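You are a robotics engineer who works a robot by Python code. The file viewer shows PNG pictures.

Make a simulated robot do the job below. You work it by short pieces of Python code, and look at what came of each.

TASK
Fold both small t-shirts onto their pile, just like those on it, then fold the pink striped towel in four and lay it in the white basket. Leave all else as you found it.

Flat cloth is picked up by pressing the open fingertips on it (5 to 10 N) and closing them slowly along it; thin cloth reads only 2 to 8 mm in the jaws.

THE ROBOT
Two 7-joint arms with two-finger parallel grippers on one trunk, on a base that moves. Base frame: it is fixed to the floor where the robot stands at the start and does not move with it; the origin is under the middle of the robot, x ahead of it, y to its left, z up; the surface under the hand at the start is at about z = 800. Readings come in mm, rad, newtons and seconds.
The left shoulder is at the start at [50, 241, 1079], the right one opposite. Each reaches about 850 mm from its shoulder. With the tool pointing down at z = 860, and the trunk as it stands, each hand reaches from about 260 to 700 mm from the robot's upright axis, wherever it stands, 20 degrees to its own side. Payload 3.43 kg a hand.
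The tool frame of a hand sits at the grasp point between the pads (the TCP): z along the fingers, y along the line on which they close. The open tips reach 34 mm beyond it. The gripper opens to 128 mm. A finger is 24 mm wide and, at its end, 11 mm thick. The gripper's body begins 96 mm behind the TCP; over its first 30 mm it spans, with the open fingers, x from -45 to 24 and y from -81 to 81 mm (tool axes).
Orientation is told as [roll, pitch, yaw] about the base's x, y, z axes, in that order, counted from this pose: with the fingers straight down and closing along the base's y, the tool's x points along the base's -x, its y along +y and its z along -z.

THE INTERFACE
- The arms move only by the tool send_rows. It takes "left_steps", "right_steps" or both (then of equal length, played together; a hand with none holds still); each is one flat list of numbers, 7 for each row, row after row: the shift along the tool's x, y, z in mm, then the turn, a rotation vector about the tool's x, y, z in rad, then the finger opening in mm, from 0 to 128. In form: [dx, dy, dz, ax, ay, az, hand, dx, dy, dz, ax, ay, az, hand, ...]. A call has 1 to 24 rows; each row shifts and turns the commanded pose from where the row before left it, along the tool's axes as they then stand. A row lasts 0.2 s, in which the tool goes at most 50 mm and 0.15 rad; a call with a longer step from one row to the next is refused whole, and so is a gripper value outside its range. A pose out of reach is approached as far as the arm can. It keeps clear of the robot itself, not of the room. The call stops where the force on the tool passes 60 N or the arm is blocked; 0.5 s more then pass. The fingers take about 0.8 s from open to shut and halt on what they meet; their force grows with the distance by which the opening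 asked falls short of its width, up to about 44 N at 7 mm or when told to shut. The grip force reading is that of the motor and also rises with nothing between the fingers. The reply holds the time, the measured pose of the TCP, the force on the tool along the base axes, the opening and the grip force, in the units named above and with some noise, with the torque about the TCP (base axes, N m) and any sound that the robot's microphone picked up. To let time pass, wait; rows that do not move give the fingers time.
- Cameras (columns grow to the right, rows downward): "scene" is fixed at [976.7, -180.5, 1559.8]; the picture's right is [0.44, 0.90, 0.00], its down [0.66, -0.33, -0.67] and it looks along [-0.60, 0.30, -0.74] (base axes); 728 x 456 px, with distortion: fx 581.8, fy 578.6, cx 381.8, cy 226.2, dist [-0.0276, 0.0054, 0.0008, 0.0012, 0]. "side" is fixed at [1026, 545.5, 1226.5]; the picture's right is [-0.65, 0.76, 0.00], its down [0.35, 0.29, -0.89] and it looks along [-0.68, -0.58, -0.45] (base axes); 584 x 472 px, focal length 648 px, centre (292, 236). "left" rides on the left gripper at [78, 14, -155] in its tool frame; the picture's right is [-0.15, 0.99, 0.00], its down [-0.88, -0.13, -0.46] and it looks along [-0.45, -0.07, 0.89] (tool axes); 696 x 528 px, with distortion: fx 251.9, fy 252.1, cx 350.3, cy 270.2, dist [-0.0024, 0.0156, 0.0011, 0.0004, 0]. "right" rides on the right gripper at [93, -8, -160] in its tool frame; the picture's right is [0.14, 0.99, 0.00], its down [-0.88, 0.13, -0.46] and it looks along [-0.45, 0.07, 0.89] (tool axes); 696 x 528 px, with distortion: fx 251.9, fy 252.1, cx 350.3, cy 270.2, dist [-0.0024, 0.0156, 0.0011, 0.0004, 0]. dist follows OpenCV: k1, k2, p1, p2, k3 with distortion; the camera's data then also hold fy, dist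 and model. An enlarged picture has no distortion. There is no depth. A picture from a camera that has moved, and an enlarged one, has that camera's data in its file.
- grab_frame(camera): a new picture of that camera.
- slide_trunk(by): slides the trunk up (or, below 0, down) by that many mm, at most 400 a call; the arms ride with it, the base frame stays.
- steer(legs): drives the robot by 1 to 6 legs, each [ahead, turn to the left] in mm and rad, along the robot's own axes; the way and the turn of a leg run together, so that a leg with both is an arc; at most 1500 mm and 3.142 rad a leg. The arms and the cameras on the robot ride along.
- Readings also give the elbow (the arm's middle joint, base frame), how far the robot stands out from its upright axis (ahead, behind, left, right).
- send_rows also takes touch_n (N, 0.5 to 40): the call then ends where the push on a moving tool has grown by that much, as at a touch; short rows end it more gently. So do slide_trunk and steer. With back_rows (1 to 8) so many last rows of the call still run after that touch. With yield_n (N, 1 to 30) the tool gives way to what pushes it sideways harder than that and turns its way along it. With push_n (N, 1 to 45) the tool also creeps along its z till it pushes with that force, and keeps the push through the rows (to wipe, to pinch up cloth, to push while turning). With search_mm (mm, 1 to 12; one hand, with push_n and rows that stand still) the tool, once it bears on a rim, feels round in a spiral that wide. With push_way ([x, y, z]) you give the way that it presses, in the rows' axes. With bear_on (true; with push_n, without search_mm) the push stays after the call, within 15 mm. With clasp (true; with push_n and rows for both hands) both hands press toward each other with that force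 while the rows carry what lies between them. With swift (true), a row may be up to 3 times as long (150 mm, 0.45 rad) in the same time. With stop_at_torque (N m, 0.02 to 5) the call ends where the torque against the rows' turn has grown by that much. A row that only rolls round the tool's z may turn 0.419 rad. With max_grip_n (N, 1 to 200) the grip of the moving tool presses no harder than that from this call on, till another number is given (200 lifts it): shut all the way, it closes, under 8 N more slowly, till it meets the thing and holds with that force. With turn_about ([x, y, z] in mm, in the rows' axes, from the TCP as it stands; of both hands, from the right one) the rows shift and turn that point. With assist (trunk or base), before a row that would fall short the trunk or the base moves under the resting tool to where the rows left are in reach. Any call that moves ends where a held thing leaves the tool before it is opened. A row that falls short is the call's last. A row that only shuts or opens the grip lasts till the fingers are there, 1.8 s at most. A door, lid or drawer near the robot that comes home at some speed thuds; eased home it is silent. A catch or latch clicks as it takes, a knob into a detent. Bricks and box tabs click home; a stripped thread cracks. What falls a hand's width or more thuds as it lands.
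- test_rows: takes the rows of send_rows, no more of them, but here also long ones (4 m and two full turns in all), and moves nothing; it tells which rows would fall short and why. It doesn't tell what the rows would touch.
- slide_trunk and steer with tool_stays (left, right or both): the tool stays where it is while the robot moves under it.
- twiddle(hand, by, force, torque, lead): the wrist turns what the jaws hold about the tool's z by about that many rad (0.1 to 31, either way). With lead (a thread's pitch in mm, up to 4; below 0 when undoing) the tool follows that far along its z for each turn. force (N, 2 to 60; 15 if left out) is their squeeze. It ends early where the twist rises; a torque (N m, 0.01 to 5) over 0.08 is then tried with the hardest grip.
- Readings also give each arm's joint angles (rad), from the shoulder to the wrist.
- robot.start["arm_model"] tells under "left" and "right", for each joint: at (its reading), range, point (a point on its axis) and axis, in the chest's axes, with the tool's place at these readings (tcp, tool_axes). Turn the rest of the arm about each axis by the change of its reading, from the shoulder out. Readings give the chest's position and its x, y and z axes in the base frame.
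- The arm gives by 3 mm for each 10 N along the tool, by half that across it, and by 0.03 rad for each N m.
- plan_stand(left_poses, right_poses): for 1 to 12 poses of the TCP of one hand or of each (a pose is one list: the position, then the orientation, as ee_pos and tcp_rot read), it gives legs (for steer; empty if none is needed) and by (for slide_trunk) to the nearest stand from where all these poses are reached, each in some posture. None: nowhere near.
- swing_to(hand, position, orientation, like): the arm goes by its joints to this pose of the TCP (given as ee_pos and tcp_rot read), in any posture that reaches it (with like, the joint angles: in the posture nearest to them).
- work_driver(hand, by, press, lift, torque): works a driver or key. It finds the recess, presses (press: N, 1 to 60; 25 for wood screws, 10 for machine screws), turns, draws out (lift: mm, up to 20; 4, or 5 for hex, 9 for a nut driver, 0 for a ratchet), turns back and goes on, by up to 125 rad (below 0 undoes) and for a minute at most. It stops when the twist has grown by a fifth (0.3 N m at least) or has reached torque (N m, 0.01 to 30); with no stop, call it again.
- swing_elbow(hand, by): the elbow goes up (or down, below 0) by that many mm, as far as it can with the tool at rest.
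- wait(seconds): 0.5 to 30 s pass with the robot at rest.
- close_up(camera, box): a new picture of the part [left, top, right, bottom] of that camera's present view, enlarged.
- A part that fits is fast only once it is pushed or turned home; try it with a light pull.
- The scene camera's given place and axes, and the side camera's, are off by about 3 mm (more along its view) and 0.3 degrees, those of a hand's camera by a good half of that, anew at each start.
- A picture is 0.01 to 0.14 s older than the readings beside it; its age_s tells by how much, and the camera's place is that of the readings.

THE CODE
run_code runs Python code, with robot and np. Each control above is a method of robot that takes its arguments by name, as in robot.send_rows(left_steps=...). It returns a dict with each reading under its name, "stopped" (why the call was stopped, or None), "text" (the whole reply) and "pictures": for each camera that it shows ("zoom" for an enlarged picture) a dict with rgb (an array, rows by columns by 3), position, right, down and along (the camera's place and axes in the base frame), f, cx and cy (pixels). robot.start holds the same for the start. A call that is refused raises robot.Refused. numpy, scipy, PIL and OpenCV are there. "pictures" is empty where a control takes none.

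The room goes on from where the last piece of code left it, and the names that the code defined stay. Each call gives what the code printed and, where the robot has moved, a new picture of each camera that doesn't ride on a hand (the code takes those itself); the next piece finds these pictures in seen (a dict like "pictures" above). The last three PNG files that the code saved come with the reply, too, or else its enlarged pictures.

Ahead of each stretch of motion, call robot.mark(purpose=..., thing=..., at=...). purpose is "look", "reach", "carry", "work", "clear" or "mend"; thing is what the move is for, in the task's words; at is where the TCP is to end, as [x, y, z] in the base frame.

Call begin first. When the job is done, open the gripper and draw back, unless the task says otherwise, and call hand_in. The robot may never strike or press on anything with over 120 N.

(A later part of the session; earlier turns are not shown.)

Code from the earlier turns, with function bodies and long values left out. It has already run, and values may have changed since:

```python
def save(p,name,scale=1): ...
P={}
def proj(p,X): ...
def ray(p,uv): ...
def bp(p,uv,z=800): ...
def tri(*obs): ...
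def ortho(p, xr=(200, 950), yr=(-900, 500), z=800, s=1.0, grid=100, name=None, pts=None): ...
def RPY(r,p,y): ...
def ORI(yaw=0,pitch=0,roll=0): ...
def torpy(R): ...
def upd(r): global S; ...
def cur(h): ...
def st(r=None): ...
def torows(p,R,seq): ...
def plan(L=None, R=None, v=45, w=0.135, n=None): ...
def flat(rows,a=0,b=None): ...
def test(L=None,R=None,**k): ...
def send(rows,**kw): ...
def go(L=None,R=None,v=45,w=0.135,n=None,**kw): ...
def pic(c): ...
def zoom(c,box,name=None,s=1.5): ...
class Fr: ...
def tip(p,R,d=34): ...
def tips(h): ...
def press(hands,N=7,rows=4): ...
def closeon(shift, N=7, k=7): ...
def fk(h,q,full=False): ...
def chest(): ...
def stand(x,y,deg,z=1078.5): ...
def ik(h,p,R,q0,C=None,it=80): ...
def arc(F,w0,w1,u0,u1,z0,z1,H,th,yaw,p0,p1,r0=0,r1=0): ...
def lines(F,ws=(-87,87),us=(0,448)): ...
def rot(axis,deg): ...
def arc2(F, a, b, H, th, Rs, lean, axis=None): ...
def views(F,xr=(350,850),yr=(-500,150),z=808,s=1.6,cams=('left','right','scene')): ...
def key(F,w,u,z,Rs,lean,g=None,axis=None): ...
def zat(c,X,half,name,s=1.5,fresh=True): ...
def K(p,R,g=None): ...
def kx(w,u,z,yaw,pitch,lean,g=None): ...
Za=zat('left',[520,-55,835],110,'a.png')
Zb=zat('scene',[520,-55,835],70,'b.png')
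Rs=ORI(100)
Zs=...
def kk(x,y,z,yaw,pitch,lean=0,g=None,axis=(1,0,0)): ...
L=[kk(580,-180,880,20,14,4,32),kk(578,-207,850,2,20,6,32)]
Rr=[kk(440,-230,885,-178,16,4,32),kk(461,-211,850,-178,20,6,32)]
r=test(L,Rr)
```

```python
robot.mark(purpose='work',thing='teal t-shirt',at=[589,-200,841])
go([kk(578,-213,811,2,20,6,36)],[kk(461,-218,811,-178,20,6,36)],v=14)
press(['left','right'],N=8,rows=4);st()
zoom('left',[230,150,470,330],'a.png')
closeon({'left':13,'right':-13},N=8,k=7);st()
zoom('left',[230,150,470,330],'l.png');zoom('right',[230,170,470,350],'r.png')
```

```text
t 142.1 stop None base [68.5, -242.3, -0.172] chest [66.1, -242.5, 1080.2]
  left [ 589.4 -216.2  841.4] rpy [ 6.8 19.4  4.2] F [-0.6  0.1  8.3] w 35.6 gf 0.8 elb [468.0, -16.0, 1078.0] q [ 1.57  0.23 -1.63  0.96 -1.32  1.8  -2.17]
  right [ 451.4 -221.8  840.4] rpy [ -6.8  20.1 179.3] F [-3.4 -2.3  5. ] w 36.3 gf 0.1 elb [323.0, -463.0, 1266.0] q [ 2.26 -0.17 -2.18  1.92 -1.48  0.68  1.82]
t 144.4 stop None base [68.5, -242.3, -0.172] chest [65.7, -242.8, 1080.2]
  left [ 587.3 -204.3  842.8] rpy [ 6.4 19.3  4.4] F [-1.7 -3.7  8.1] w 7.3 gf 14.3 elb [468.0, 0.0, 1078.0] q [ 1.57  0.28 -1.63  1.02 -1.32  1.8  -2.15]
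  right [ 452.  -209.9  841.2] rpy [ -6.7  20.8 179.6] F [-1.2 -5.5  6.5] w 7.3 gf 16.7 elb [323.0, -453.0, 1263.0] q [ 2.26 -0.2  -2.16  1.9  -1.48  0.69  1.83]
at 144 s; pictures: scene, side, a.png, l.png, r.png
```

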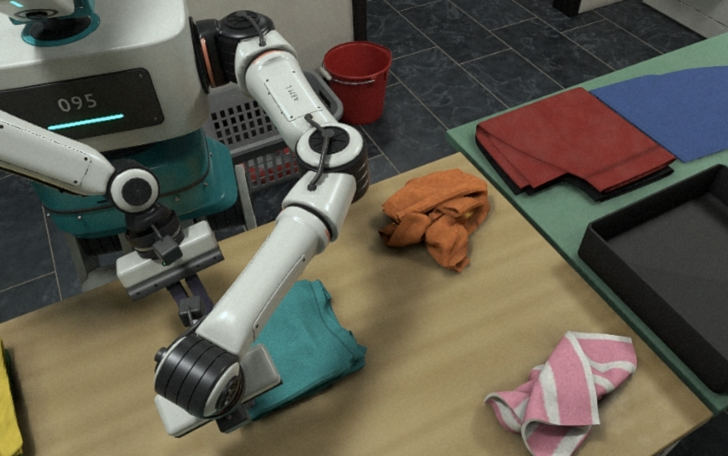

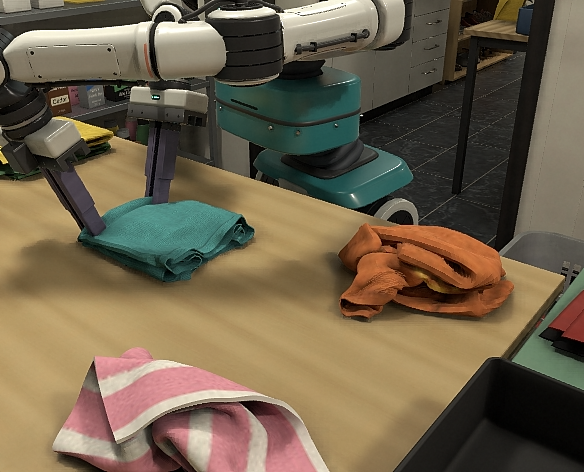

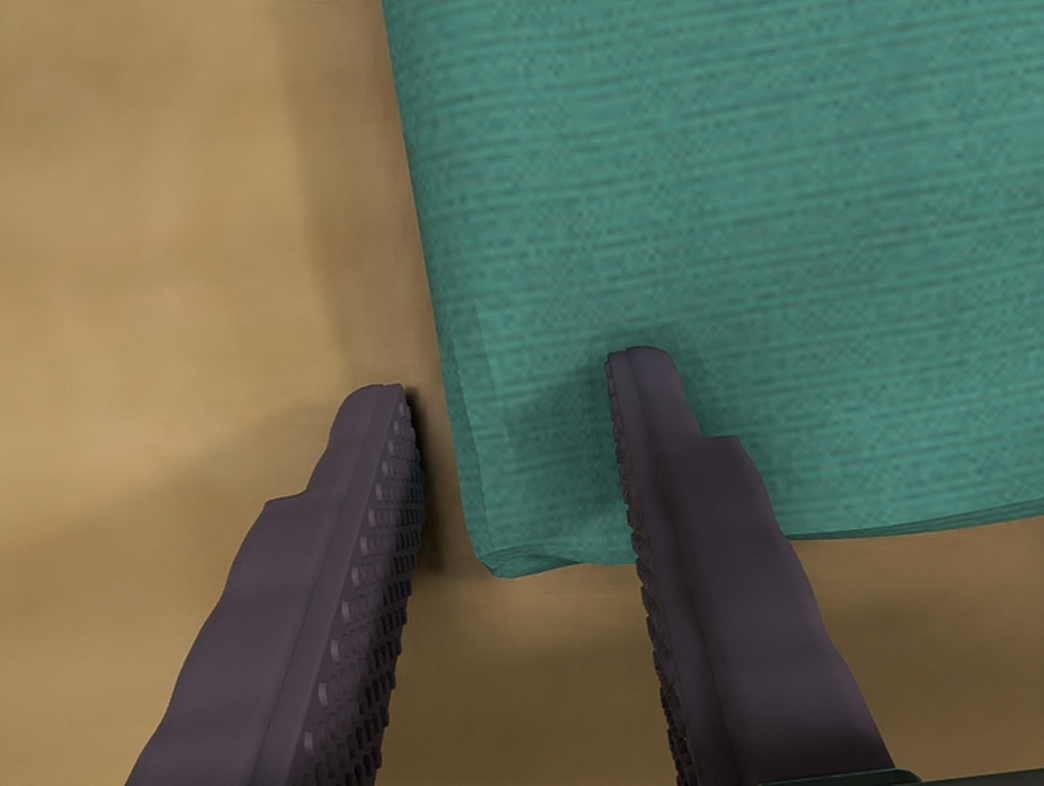

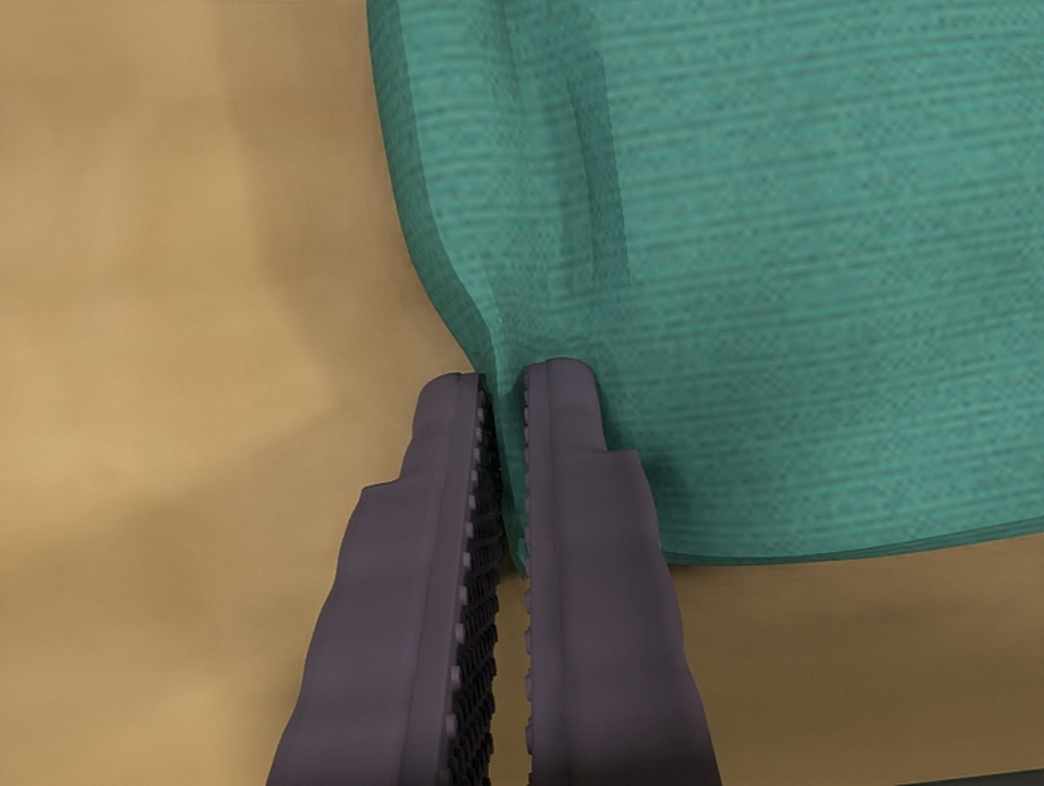

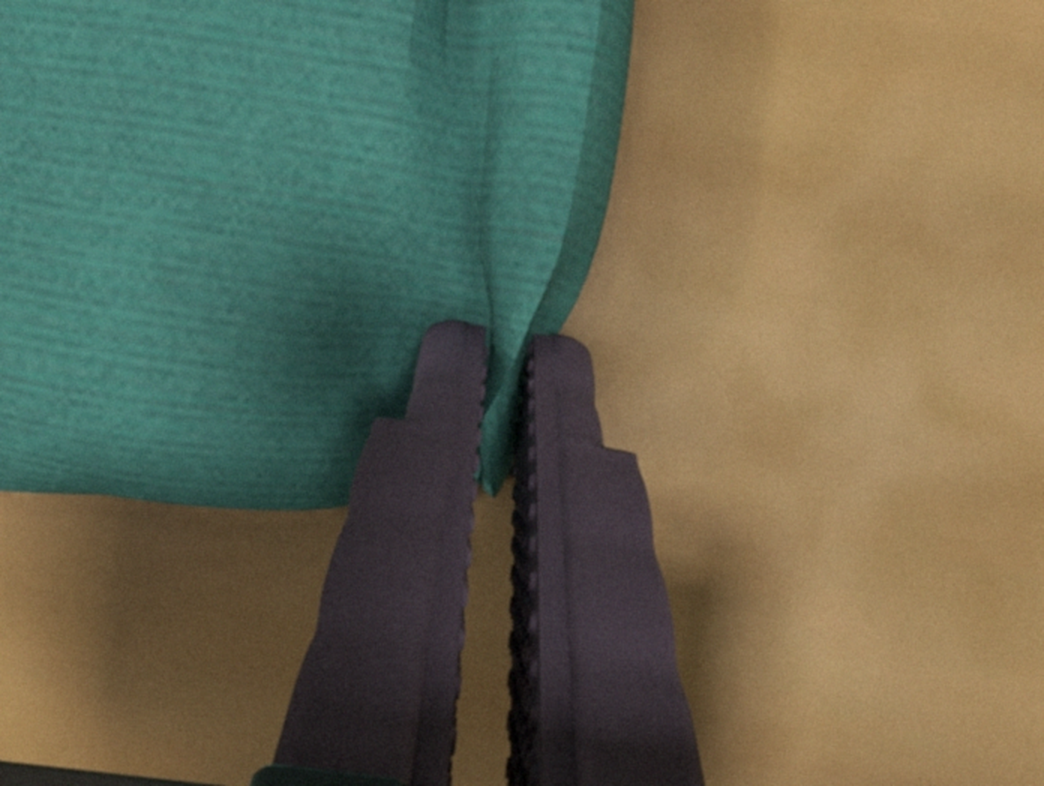

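```python
def pair(c,phi,d,out=20,lam=0,g=None,ys=(0,180),lamr=None):
    c=np.array(c,float);Z=rot((0,0,1),phi);e=Z[:,0]
    Rl=Z@rot((1,0,0),lam)@rot((0,1,0),out)@ORI(ys[0]);Rr=Z@rot((1,0,0),lam if lamr is None else lamr)@rot((0,1,0),-out)@ORI(ys[1])
    return (tip(c+e*d/2,Rl),Rl,g),(tip(c-e*d/2,Rr),Rr,g)
def unz(ks): return [k[0] for k in ks],[k[1] for k in ks]
a,b=tips('left'),tips('right');print(a,b);c0=(a+b)/2;d0=np.linalg.norm(a-b)
ks=[pair(c0+[0,6,35],2,d0+2,20,4),pair(c0+[-5,40,110],3,d0+4,20,0),pair(c0+[-15,70,190],5,d0+4,20,0),pair(c0+[-35,60,250],15,d0+4,20,0),pair([470,-190,1085],45,d0+4,20,0)]
L,Rr=unz(ks);r=test(L,Rr)
if 'every row' in r['text']:
    robot.mark(purpose='carry',thing='teal t-shirt',at=list(L[-1][0]))
    go(L,Rr,v=30,w=.11);st();zoom('side',[0,0,360,290],'s.png',2);save(pic('scene'),'a.png',1.6)
```

```text
[ 575.86887752 -201.37060327  810.91351268] [ 464.0160988  -206.01020247  809.63288349]
11 rows; every row is in reach
t 148.1 stop None base [68.5, -242.3, -0.172] chest [66.9, -242.4, 1080.4]
  left [ 520.9 -139.8 1112.6] rpy [ 0.2 19.8 45. ] F [-0.3  0.4 -1.9] w 6.9 gf 12.4 elb [375.0, 123.0, 1255.0] q [ 2.34  0.65 -1.94  1.38 -0.65  1.77 -1.43]
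  right [ 423.4 -237.6 1113.5] rpy [  -0.2   19.4 -135. ] F [-2.  -1.  -1.7] w 6.9 gf 14.0 elb [288.0, -579.0, 1287.0] q [ 2.31  0.24 -1.52  1.69 -1.    1.4   0.56]
at 149 s; pictures: scene, side, s.png, a.png
```

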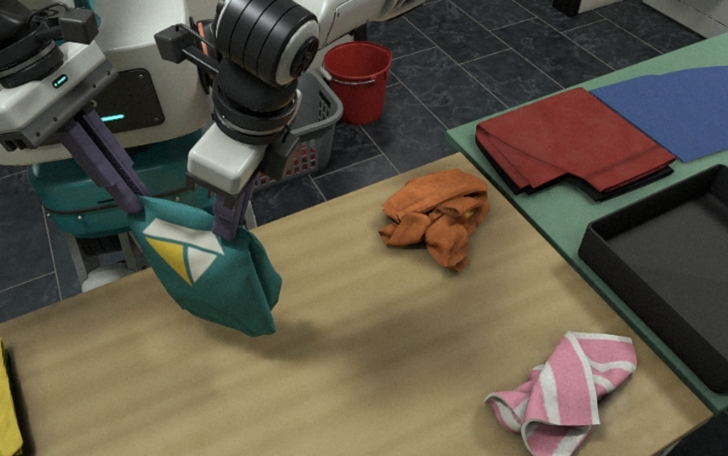

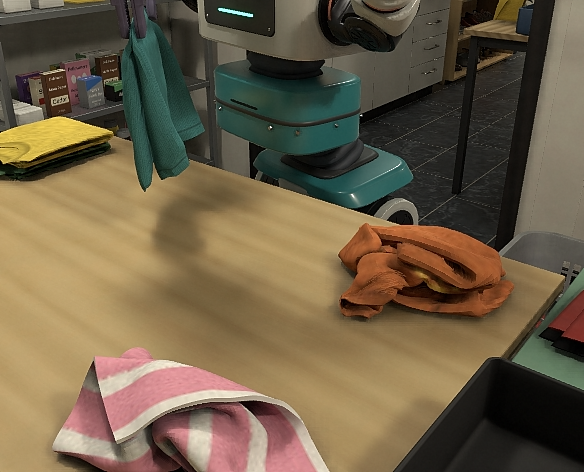

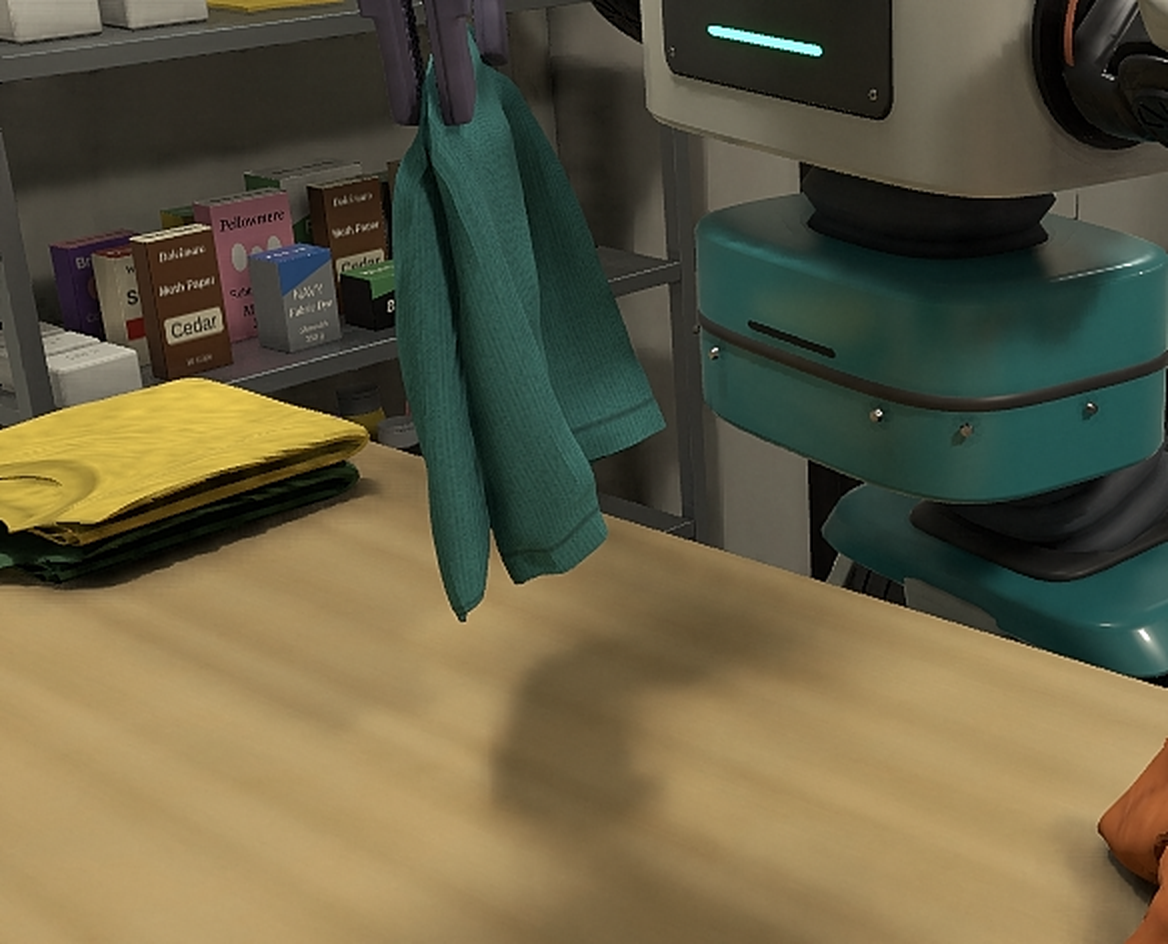

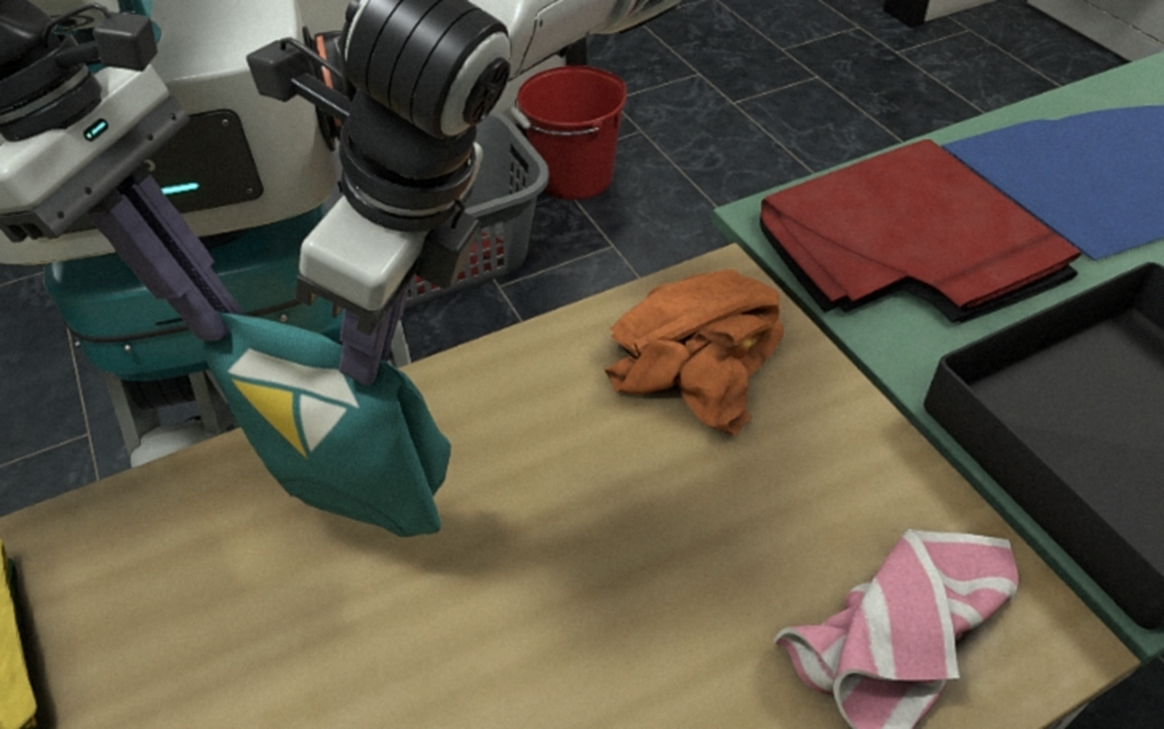

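```python
Zs=zoom('side',[0,0,360,290])
for uv in [(463,620),(520,583),(606,540),(664,428),(595,460)]:
    o,d=ray(Zs,(uv[0]/2,uv[1]/2));print(uv,[(o+d*t).round() for t in (900,950,1000,1050)])
print(tri((Zs,(463/2,620/2)),(P['scene'],(412/1.6,535/1.6))))
robot.mark(purpose='carry',thing='teal t-shirt',at=[550,-500,1100])
upd(robot.steer(legs=[[0,-0.42]]));st()
PF=Fr((440,-563),4.3)  # w along the pile toward the collar
d1=d0+4
ks=[pair([520,-470,1085],60,d1,20,-10),pair(PF(120,0,1075),94.3,d1,20,-20)]
k2=[pair(PF(w,0,z),94.3,d1,20,l,lamr=lr) for w,z,l,lr in[(75,1030,-20,-20),(0,958,-18,-24),(-50,908,-15,-28),(-92,866,-12,-30)]]
r=test(*unz(ks+k2))
```

```text
(463, 620) [array([ 543., -131.,  883.]), array([ 516., -169.,  864.]), array([ 489., -207.,  845.]), array([ 462., -244.,  825.])]
(520, 583) [array([ 520., -121.,  895.]), array([ 492., -158.,  877.]), array([ 463., -195.,  858.]), array([ 435., -232.,  840.])]
(606, 540) [array([ 487., -102.,  909.]), array([ 457., -138.,  892.]), array([ 428., -174.,  874.]), array([ 398., -210.,  857.])]
(664, 428) [array([457., -96., 952.]), array([ 425., -131.,  937.]), array([ 394., -167.,  922.]), array([ 362., -202.,  906.])]
(595, 460) [array([ 482., -112.,  941.]), array([ 451., -148.,  925.]), array([ 421., -185.,  909.]), array([ 391., -221.,  893.])]
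(array([ 527.7, -145.8,  877.2]), [4.6, 4.6])
t 152.2 stop None base [65.9, -242.2, -0.584] chest [67.0, -242.1, 1080.4]
  left [ 524.5 -329.1 1113.1] rpy [ 0.2 19.9 21.4] F [-1.3  0.  -1. ] w 6.9 gf 12.4 elb [496.0, -30.0, 1255.0] q [ 2.34  0.65 -1.94  1.38 -0.65  1.77 -1.43]
  right [ 395.3 -380.3 1113. ] rpy [  -0.4   19.8 -158.7] F [-1.  -1.2 -2. ] w 6.9 gf 14.0 elb [134.0, -642.0, 1286.0] q [ 2.31  0.24 -1.52  1.7  -1.01  1.39  0.57]
20 rows; every row is in reach
at 153 s; pictures: scene, side, 313_zoom.png
```

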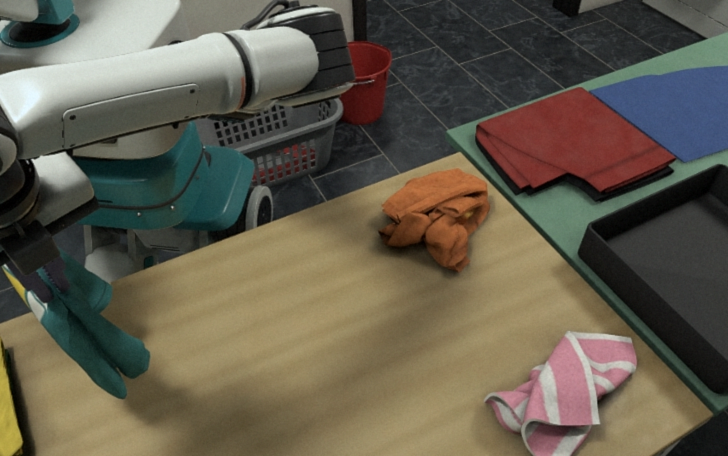

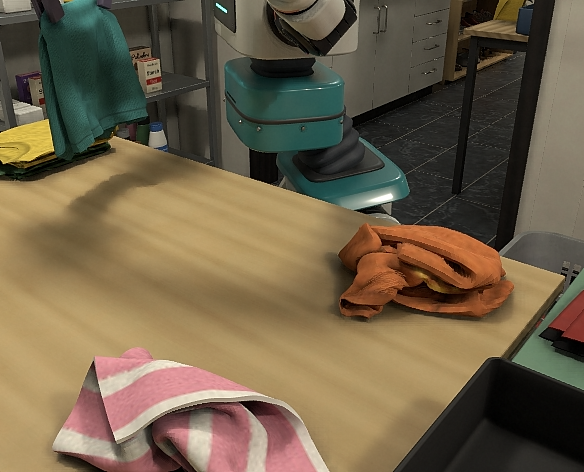

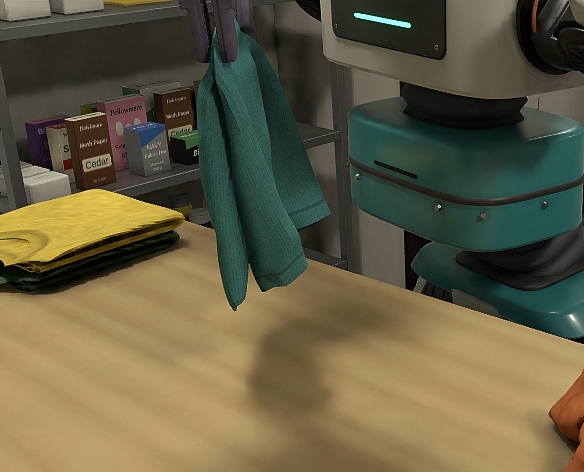

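```python
ks=[pair([545,-470,1085],62,d1,20,-15),pair(PF(158,0,1072),94.3,d1,20,-28,lamr=-35)]
k2=[pair(PF(w,0,z),94.3,d1,20,l,lamr=lr) for w,z,l,lr in[(145,1024,-26,-32),(90,1001,-22,-28),(30,980,-20,-25),(-30,920,-16,-27),(-92,866,-12,-30)]]
r=test(*unz(ks+k2))
if 'every row' in r['text']:
    go(*unz(ks),v=30,w=.1);st();Zs=zoom('side',[0,30,200,200],'a.png',1.6);save(pic('right'),'r.png',1.2);save(pic('left'),'l.png',1.2)
```

```text
21 rows; every row is in reach
t 157.6 stop None base [65.8, -242.3, -0.584] chest [66.9, -242.3, 1080.2]
  left [ 577.5 -483.7 1100.5] rpy [-29.3  17.7  84.7] F [ 0.4  2.2 -2. ] w 6.3 gf 10.9 elb [429.0, -114.0, 1324.0] q [ 2.54  0.26 -2.2   1.55 -1.14  1.09  0.06]
  right [ 583.9 -622.  1098.3] rpy [ 36.8  16.5 -73.8] F [-2.2 -1.7 -0.4] w 6.6 gf 12.1 elb [187.0, -683.0, 1163.0] q [ 1.83  0.26 -1.32  0.78 -1.19  1.41 -1.74]
at 159 s; pictures: scene, side, a.png, r.png, l.png
```

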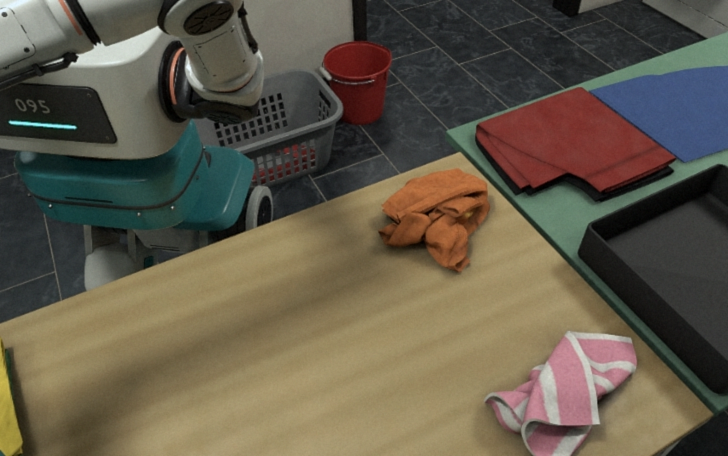

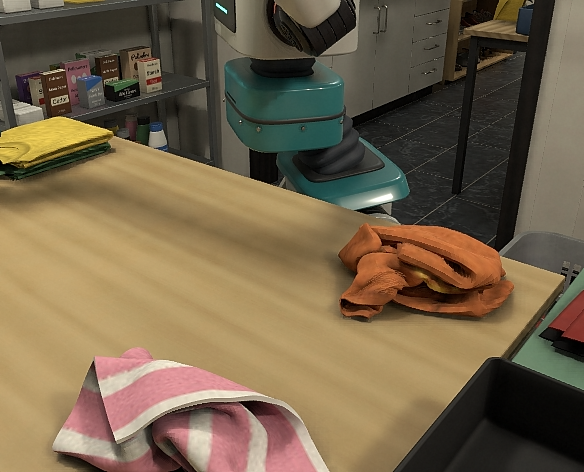

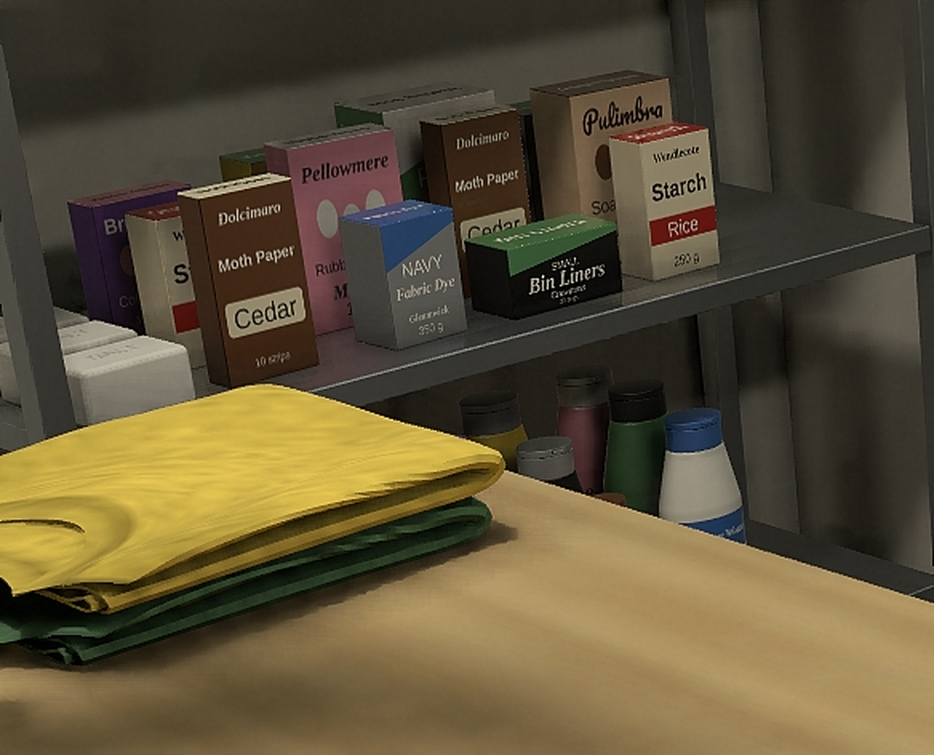

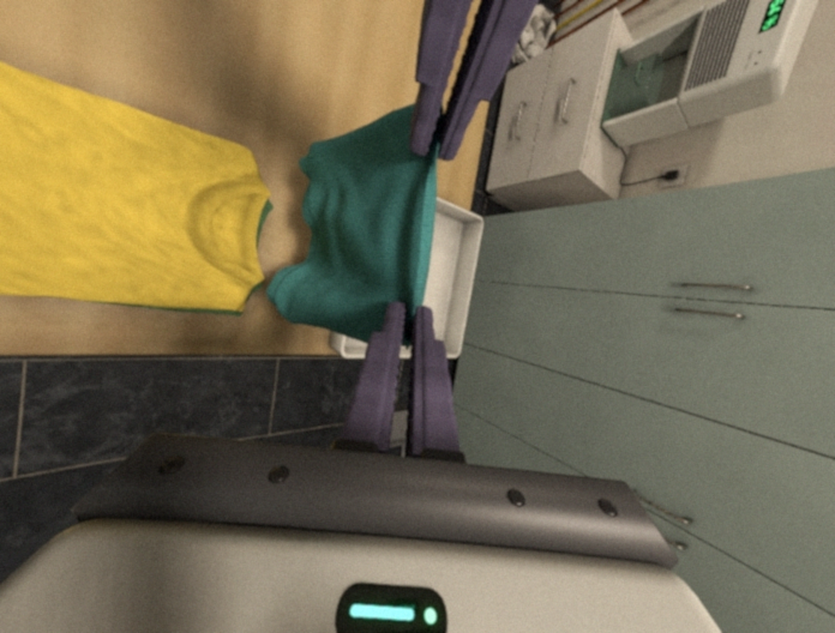

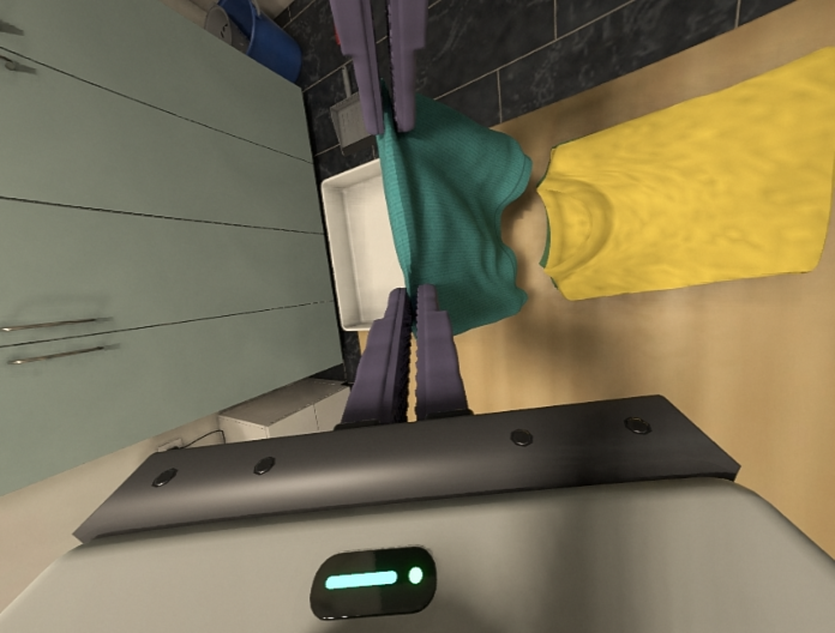

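```python
for a,b in [((531,168),(268,293)),((527,298),(300,162)),((500,222),(311,240))]:
    X,e=tri((P['left'],(a[0]/1.2,a[1]/1.2)),(P['right'],(b[0]/1.2,b[1]/1.2)));print(X,e,PF.inv(X))
for a,b in [((538,188),(263,281)),((544,264),(271,194))]:
    X,e=tri((P['left'],(a[0]/1.2,a[1]/1.2)),(P['right'],(b[0]/1.2,b[1]/1.2)));print('yellow',X,e,PF.inv(X))
zat('left',[570,-555,900],110,'a.png');zat('right',[570,-555,900],110,'b.png')
```

```text
[ 552.6 -619.   875.6] [1.4, 1.4] [108.1 -64.3]
[ 556.7 -480.   897.2] [0.4, 0.4] [122.6  74. ]
[ 570.2 -558.5  936.8] [2.1, 2.1] [130.2  -5.3]
yellow [ 554.2 -608.   828.3] [0.6, 0.6] [110.5 -53.4]
yellow [ 540.8 -515.4  874.2] [1.2, 1.2] [104.1  39.9]
at 162 s; pictures: a.png, b.png
```

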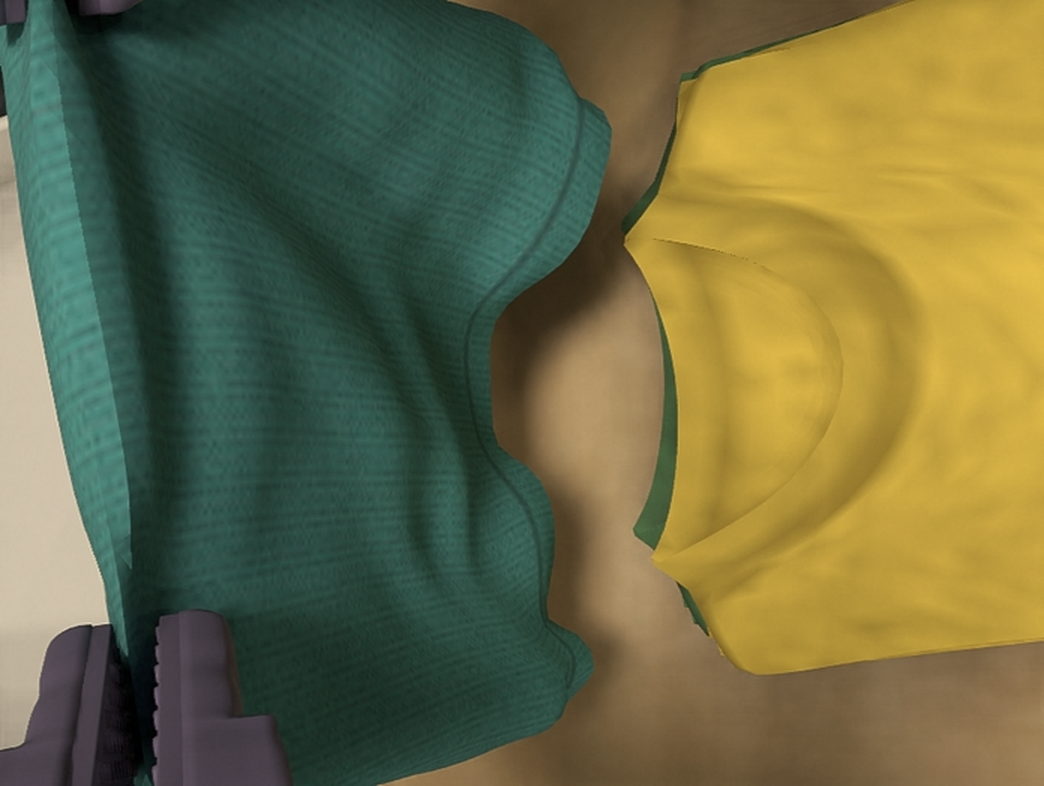

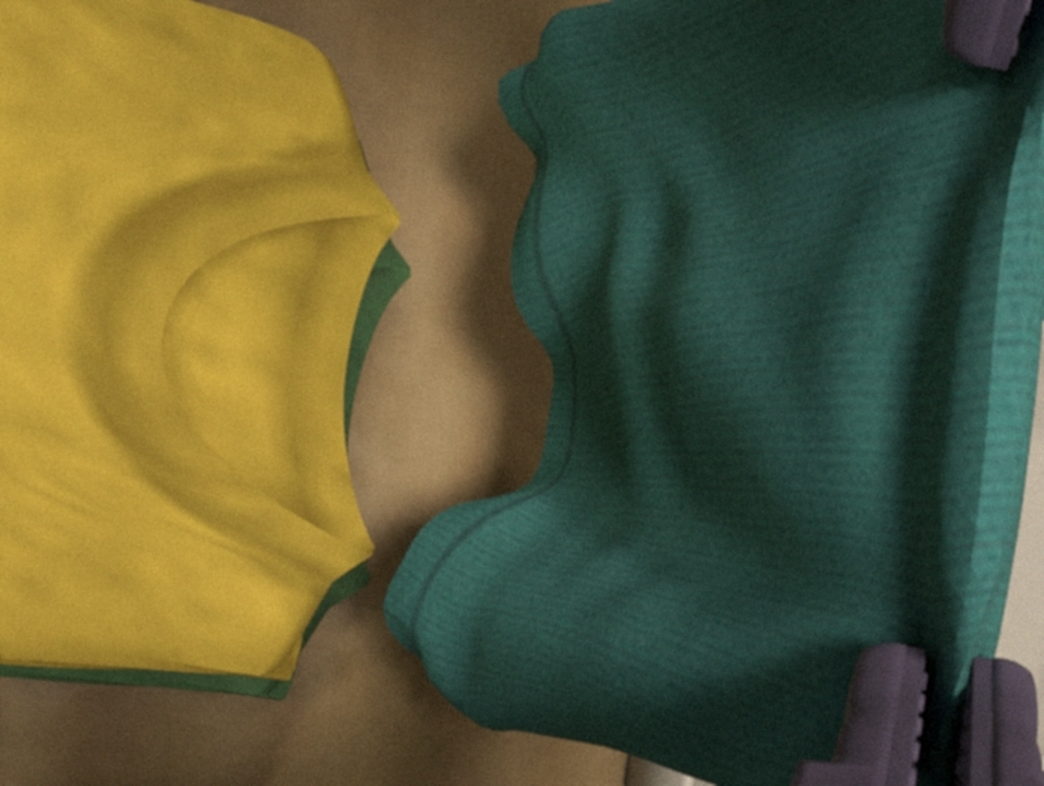

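```python
k2=[pair(PF(w,0,z),94.3,d1,20,l,lamr=lr) for w,z,l,lr in[(126,1026,-26,-32),(80,1000,-22,-28),(25,974,-20,-25),(-30,922,-16,-27),(-65,890,-14,-29)]]
r=test(*unz(k2))
if 'every row' in r['text']:
    robot.mark(purpose='carry',thing='teal t-shirt',at=list(PF(-92,58,898)))
    go(*unz(k2),v=18,w=.1);st();Zs=zoom('side',[0,60,170,200],'a.png',1.6);save(pic('right'),'r.png',1.5);save(pic('left'),'l.png',1.5)
```

```text
10 rows; every row is in reach
t 165.8 stop None base [65.9, -242.3, -0.584] chest [67.0, -242.4, 1079.9]
  left [ 362.5 -498.8  920.2] rpy [-15.4  19.3  89.1] F [ 1.7  0.3 -0.2] w 6.3 gf 11.0 elb [395.0, -201.0, 1315.0] q [ 2.47 -0.03 -2.12  2.   -1.31  0.77  0.88]
  right [ 364.9 -638.8  917.4] rpy [ 30.4  17.1 -76. ] F [-1.1 -1.1  0.2] w 6.6 gf 12.3 elb [-30.0, -782.0, 1076.0] q [ 1.53  1.07 -1.41  1.91 -1.28  1.15 -1.52]
at 166 s; pictures: scene, side, a.png, r.png, l.png
```

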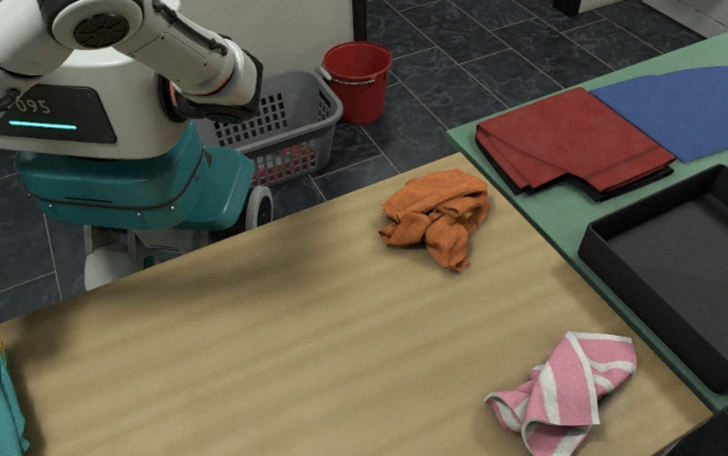

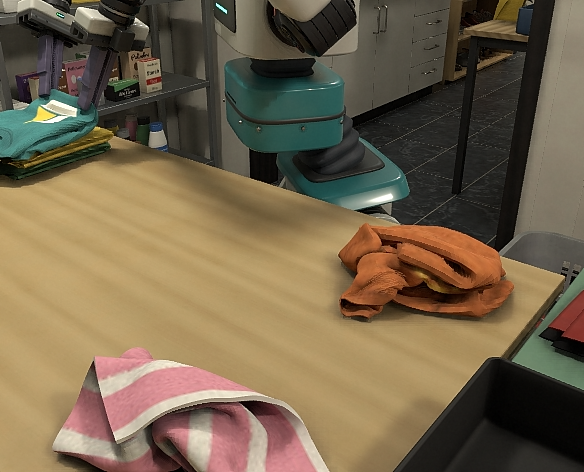

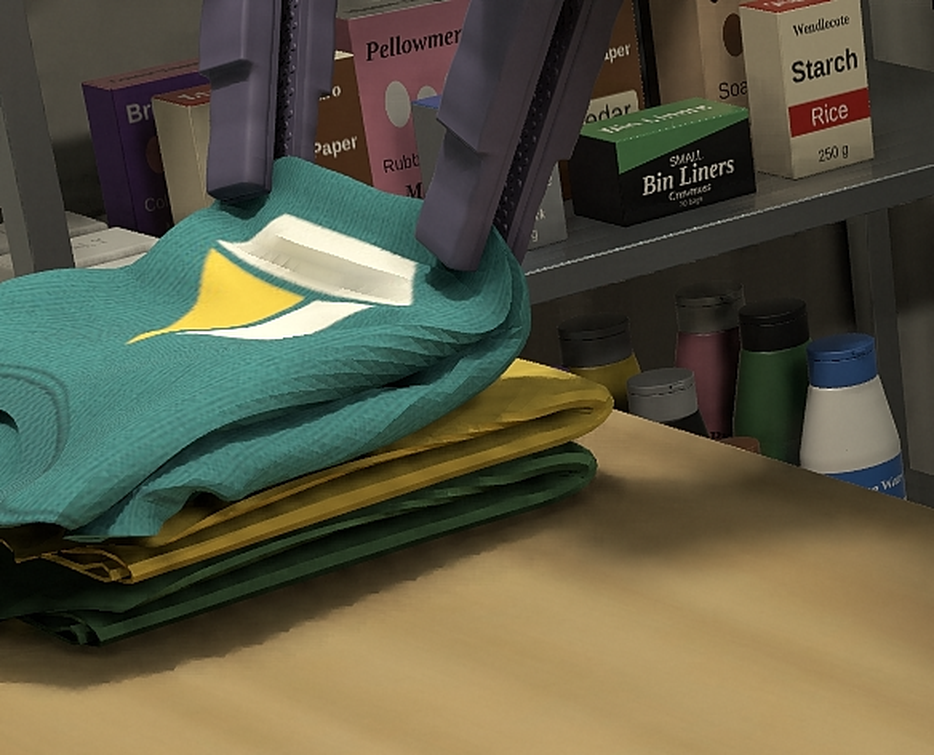

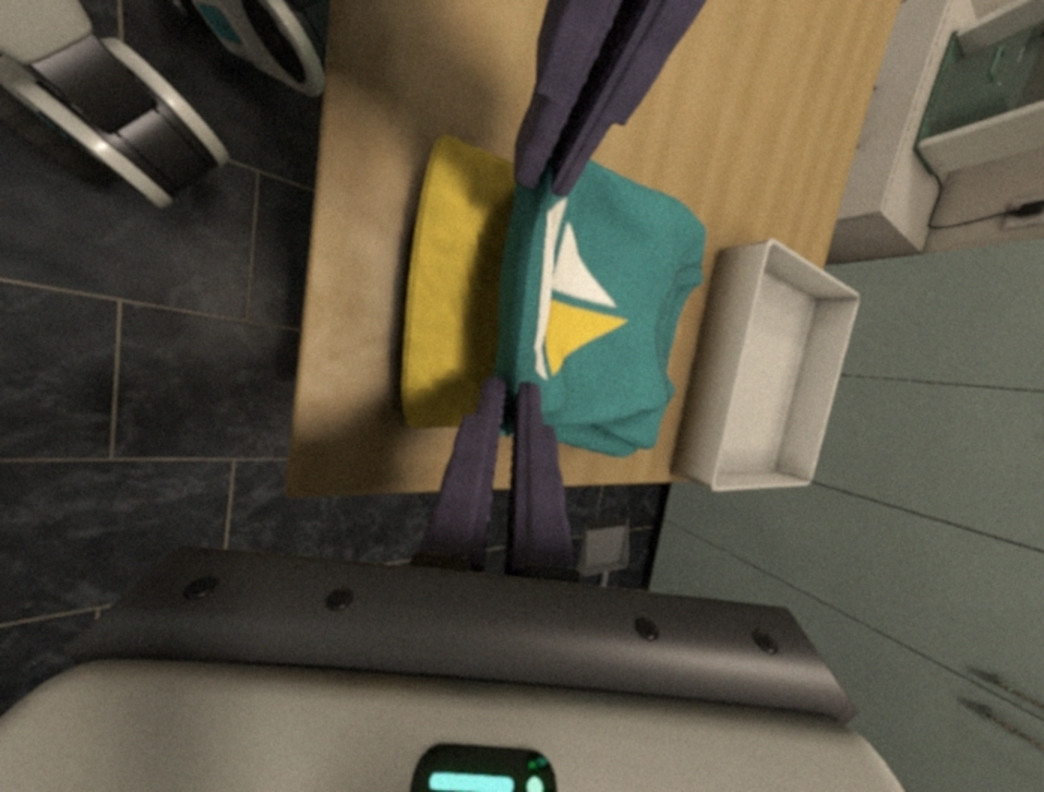

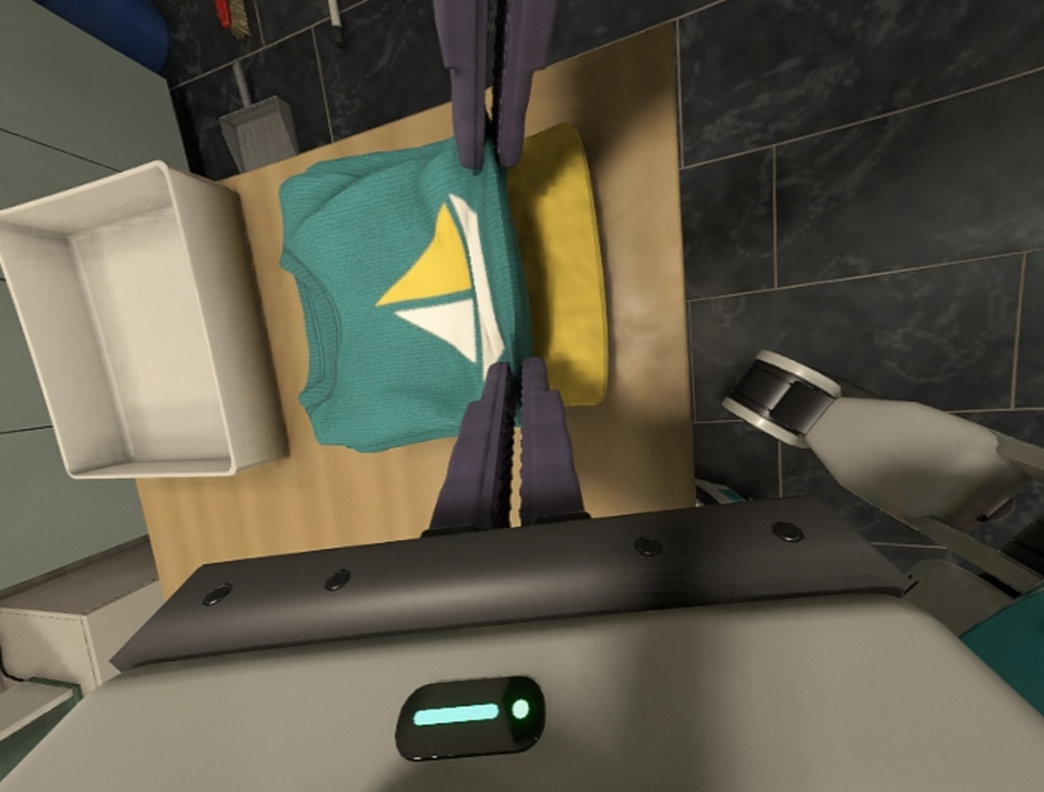

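```python
for a,b in [((281,261),(674,392)),((300,400),(703,278))]:
    X,e=tri((P['left'],(a[0]/1.5,a[1]/1.5)),(P['right'],(b[0]/1.5,b[1]/1.5)));print(X,e,PF.inv(X))
pl=[PF(w,u,0) for w in(-110,110) for u in range(-88,89,22)]+[PF(w,u,0) for u in(-88,88) for w in range(-110,111,22)]
k2=[pair(PF(w,0,z),94.3,d1,20,l,lamr=lr) for w,z,l,lr in[(-85,872,-18,-34),(-96,858,-22,-40)]]
r=test(*unz(k2))
if 'every row' in r['text']:
    go(*unz(k2),v=12,w=.1);st();Zs=zoom('side',[0,60,170,200],'c.png',1.6)
    ortho(pic('left'),name='a.png',xr=(250,650),yr=(-750,-400),z=855,s=2,grid=50,pts=pl);ortho(pic('right'),name='b.png',xr=(250,650),yr=(-750,-400),z=855,s=2,grid=50,pts=pl)
```

```text
[ 558.9 -602.7  858.3] [0.0, 0.0] [115.6 -48.5]
[ 569.9 -499.4  851.6] [0.6, 0.6] [134.3  53.7]
2 rows; every row is in reach
t 167.2 stop None base [65.9, -242.3, -0.584] chest [67.0, -242.1, 1080.4]
  left [ 327.5 -501.5  888.1] rpy [-23.1  18.9  86.5] F [1.4 1.5 1.9] w 6.6 gf 12.6 elb [350.0, -249.0, 1309.0] q [ 2.48 -0.24 -2.08  2.02 -1.47  0.82  1.17]
  right [ 329.6 -641.6  882.9] rpy [ 42.1  15.2 -72.1] F [0.6 0.2 2. ] w 6.6 gf 13.0 elb [-105.0, -770.0, 1062.0] q [ 1.35  1.31 -1.42  2.08 -1.27  0.85 -1.74]
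at 168 s; pictures: scene, side, c.png, a.png, b.png
```

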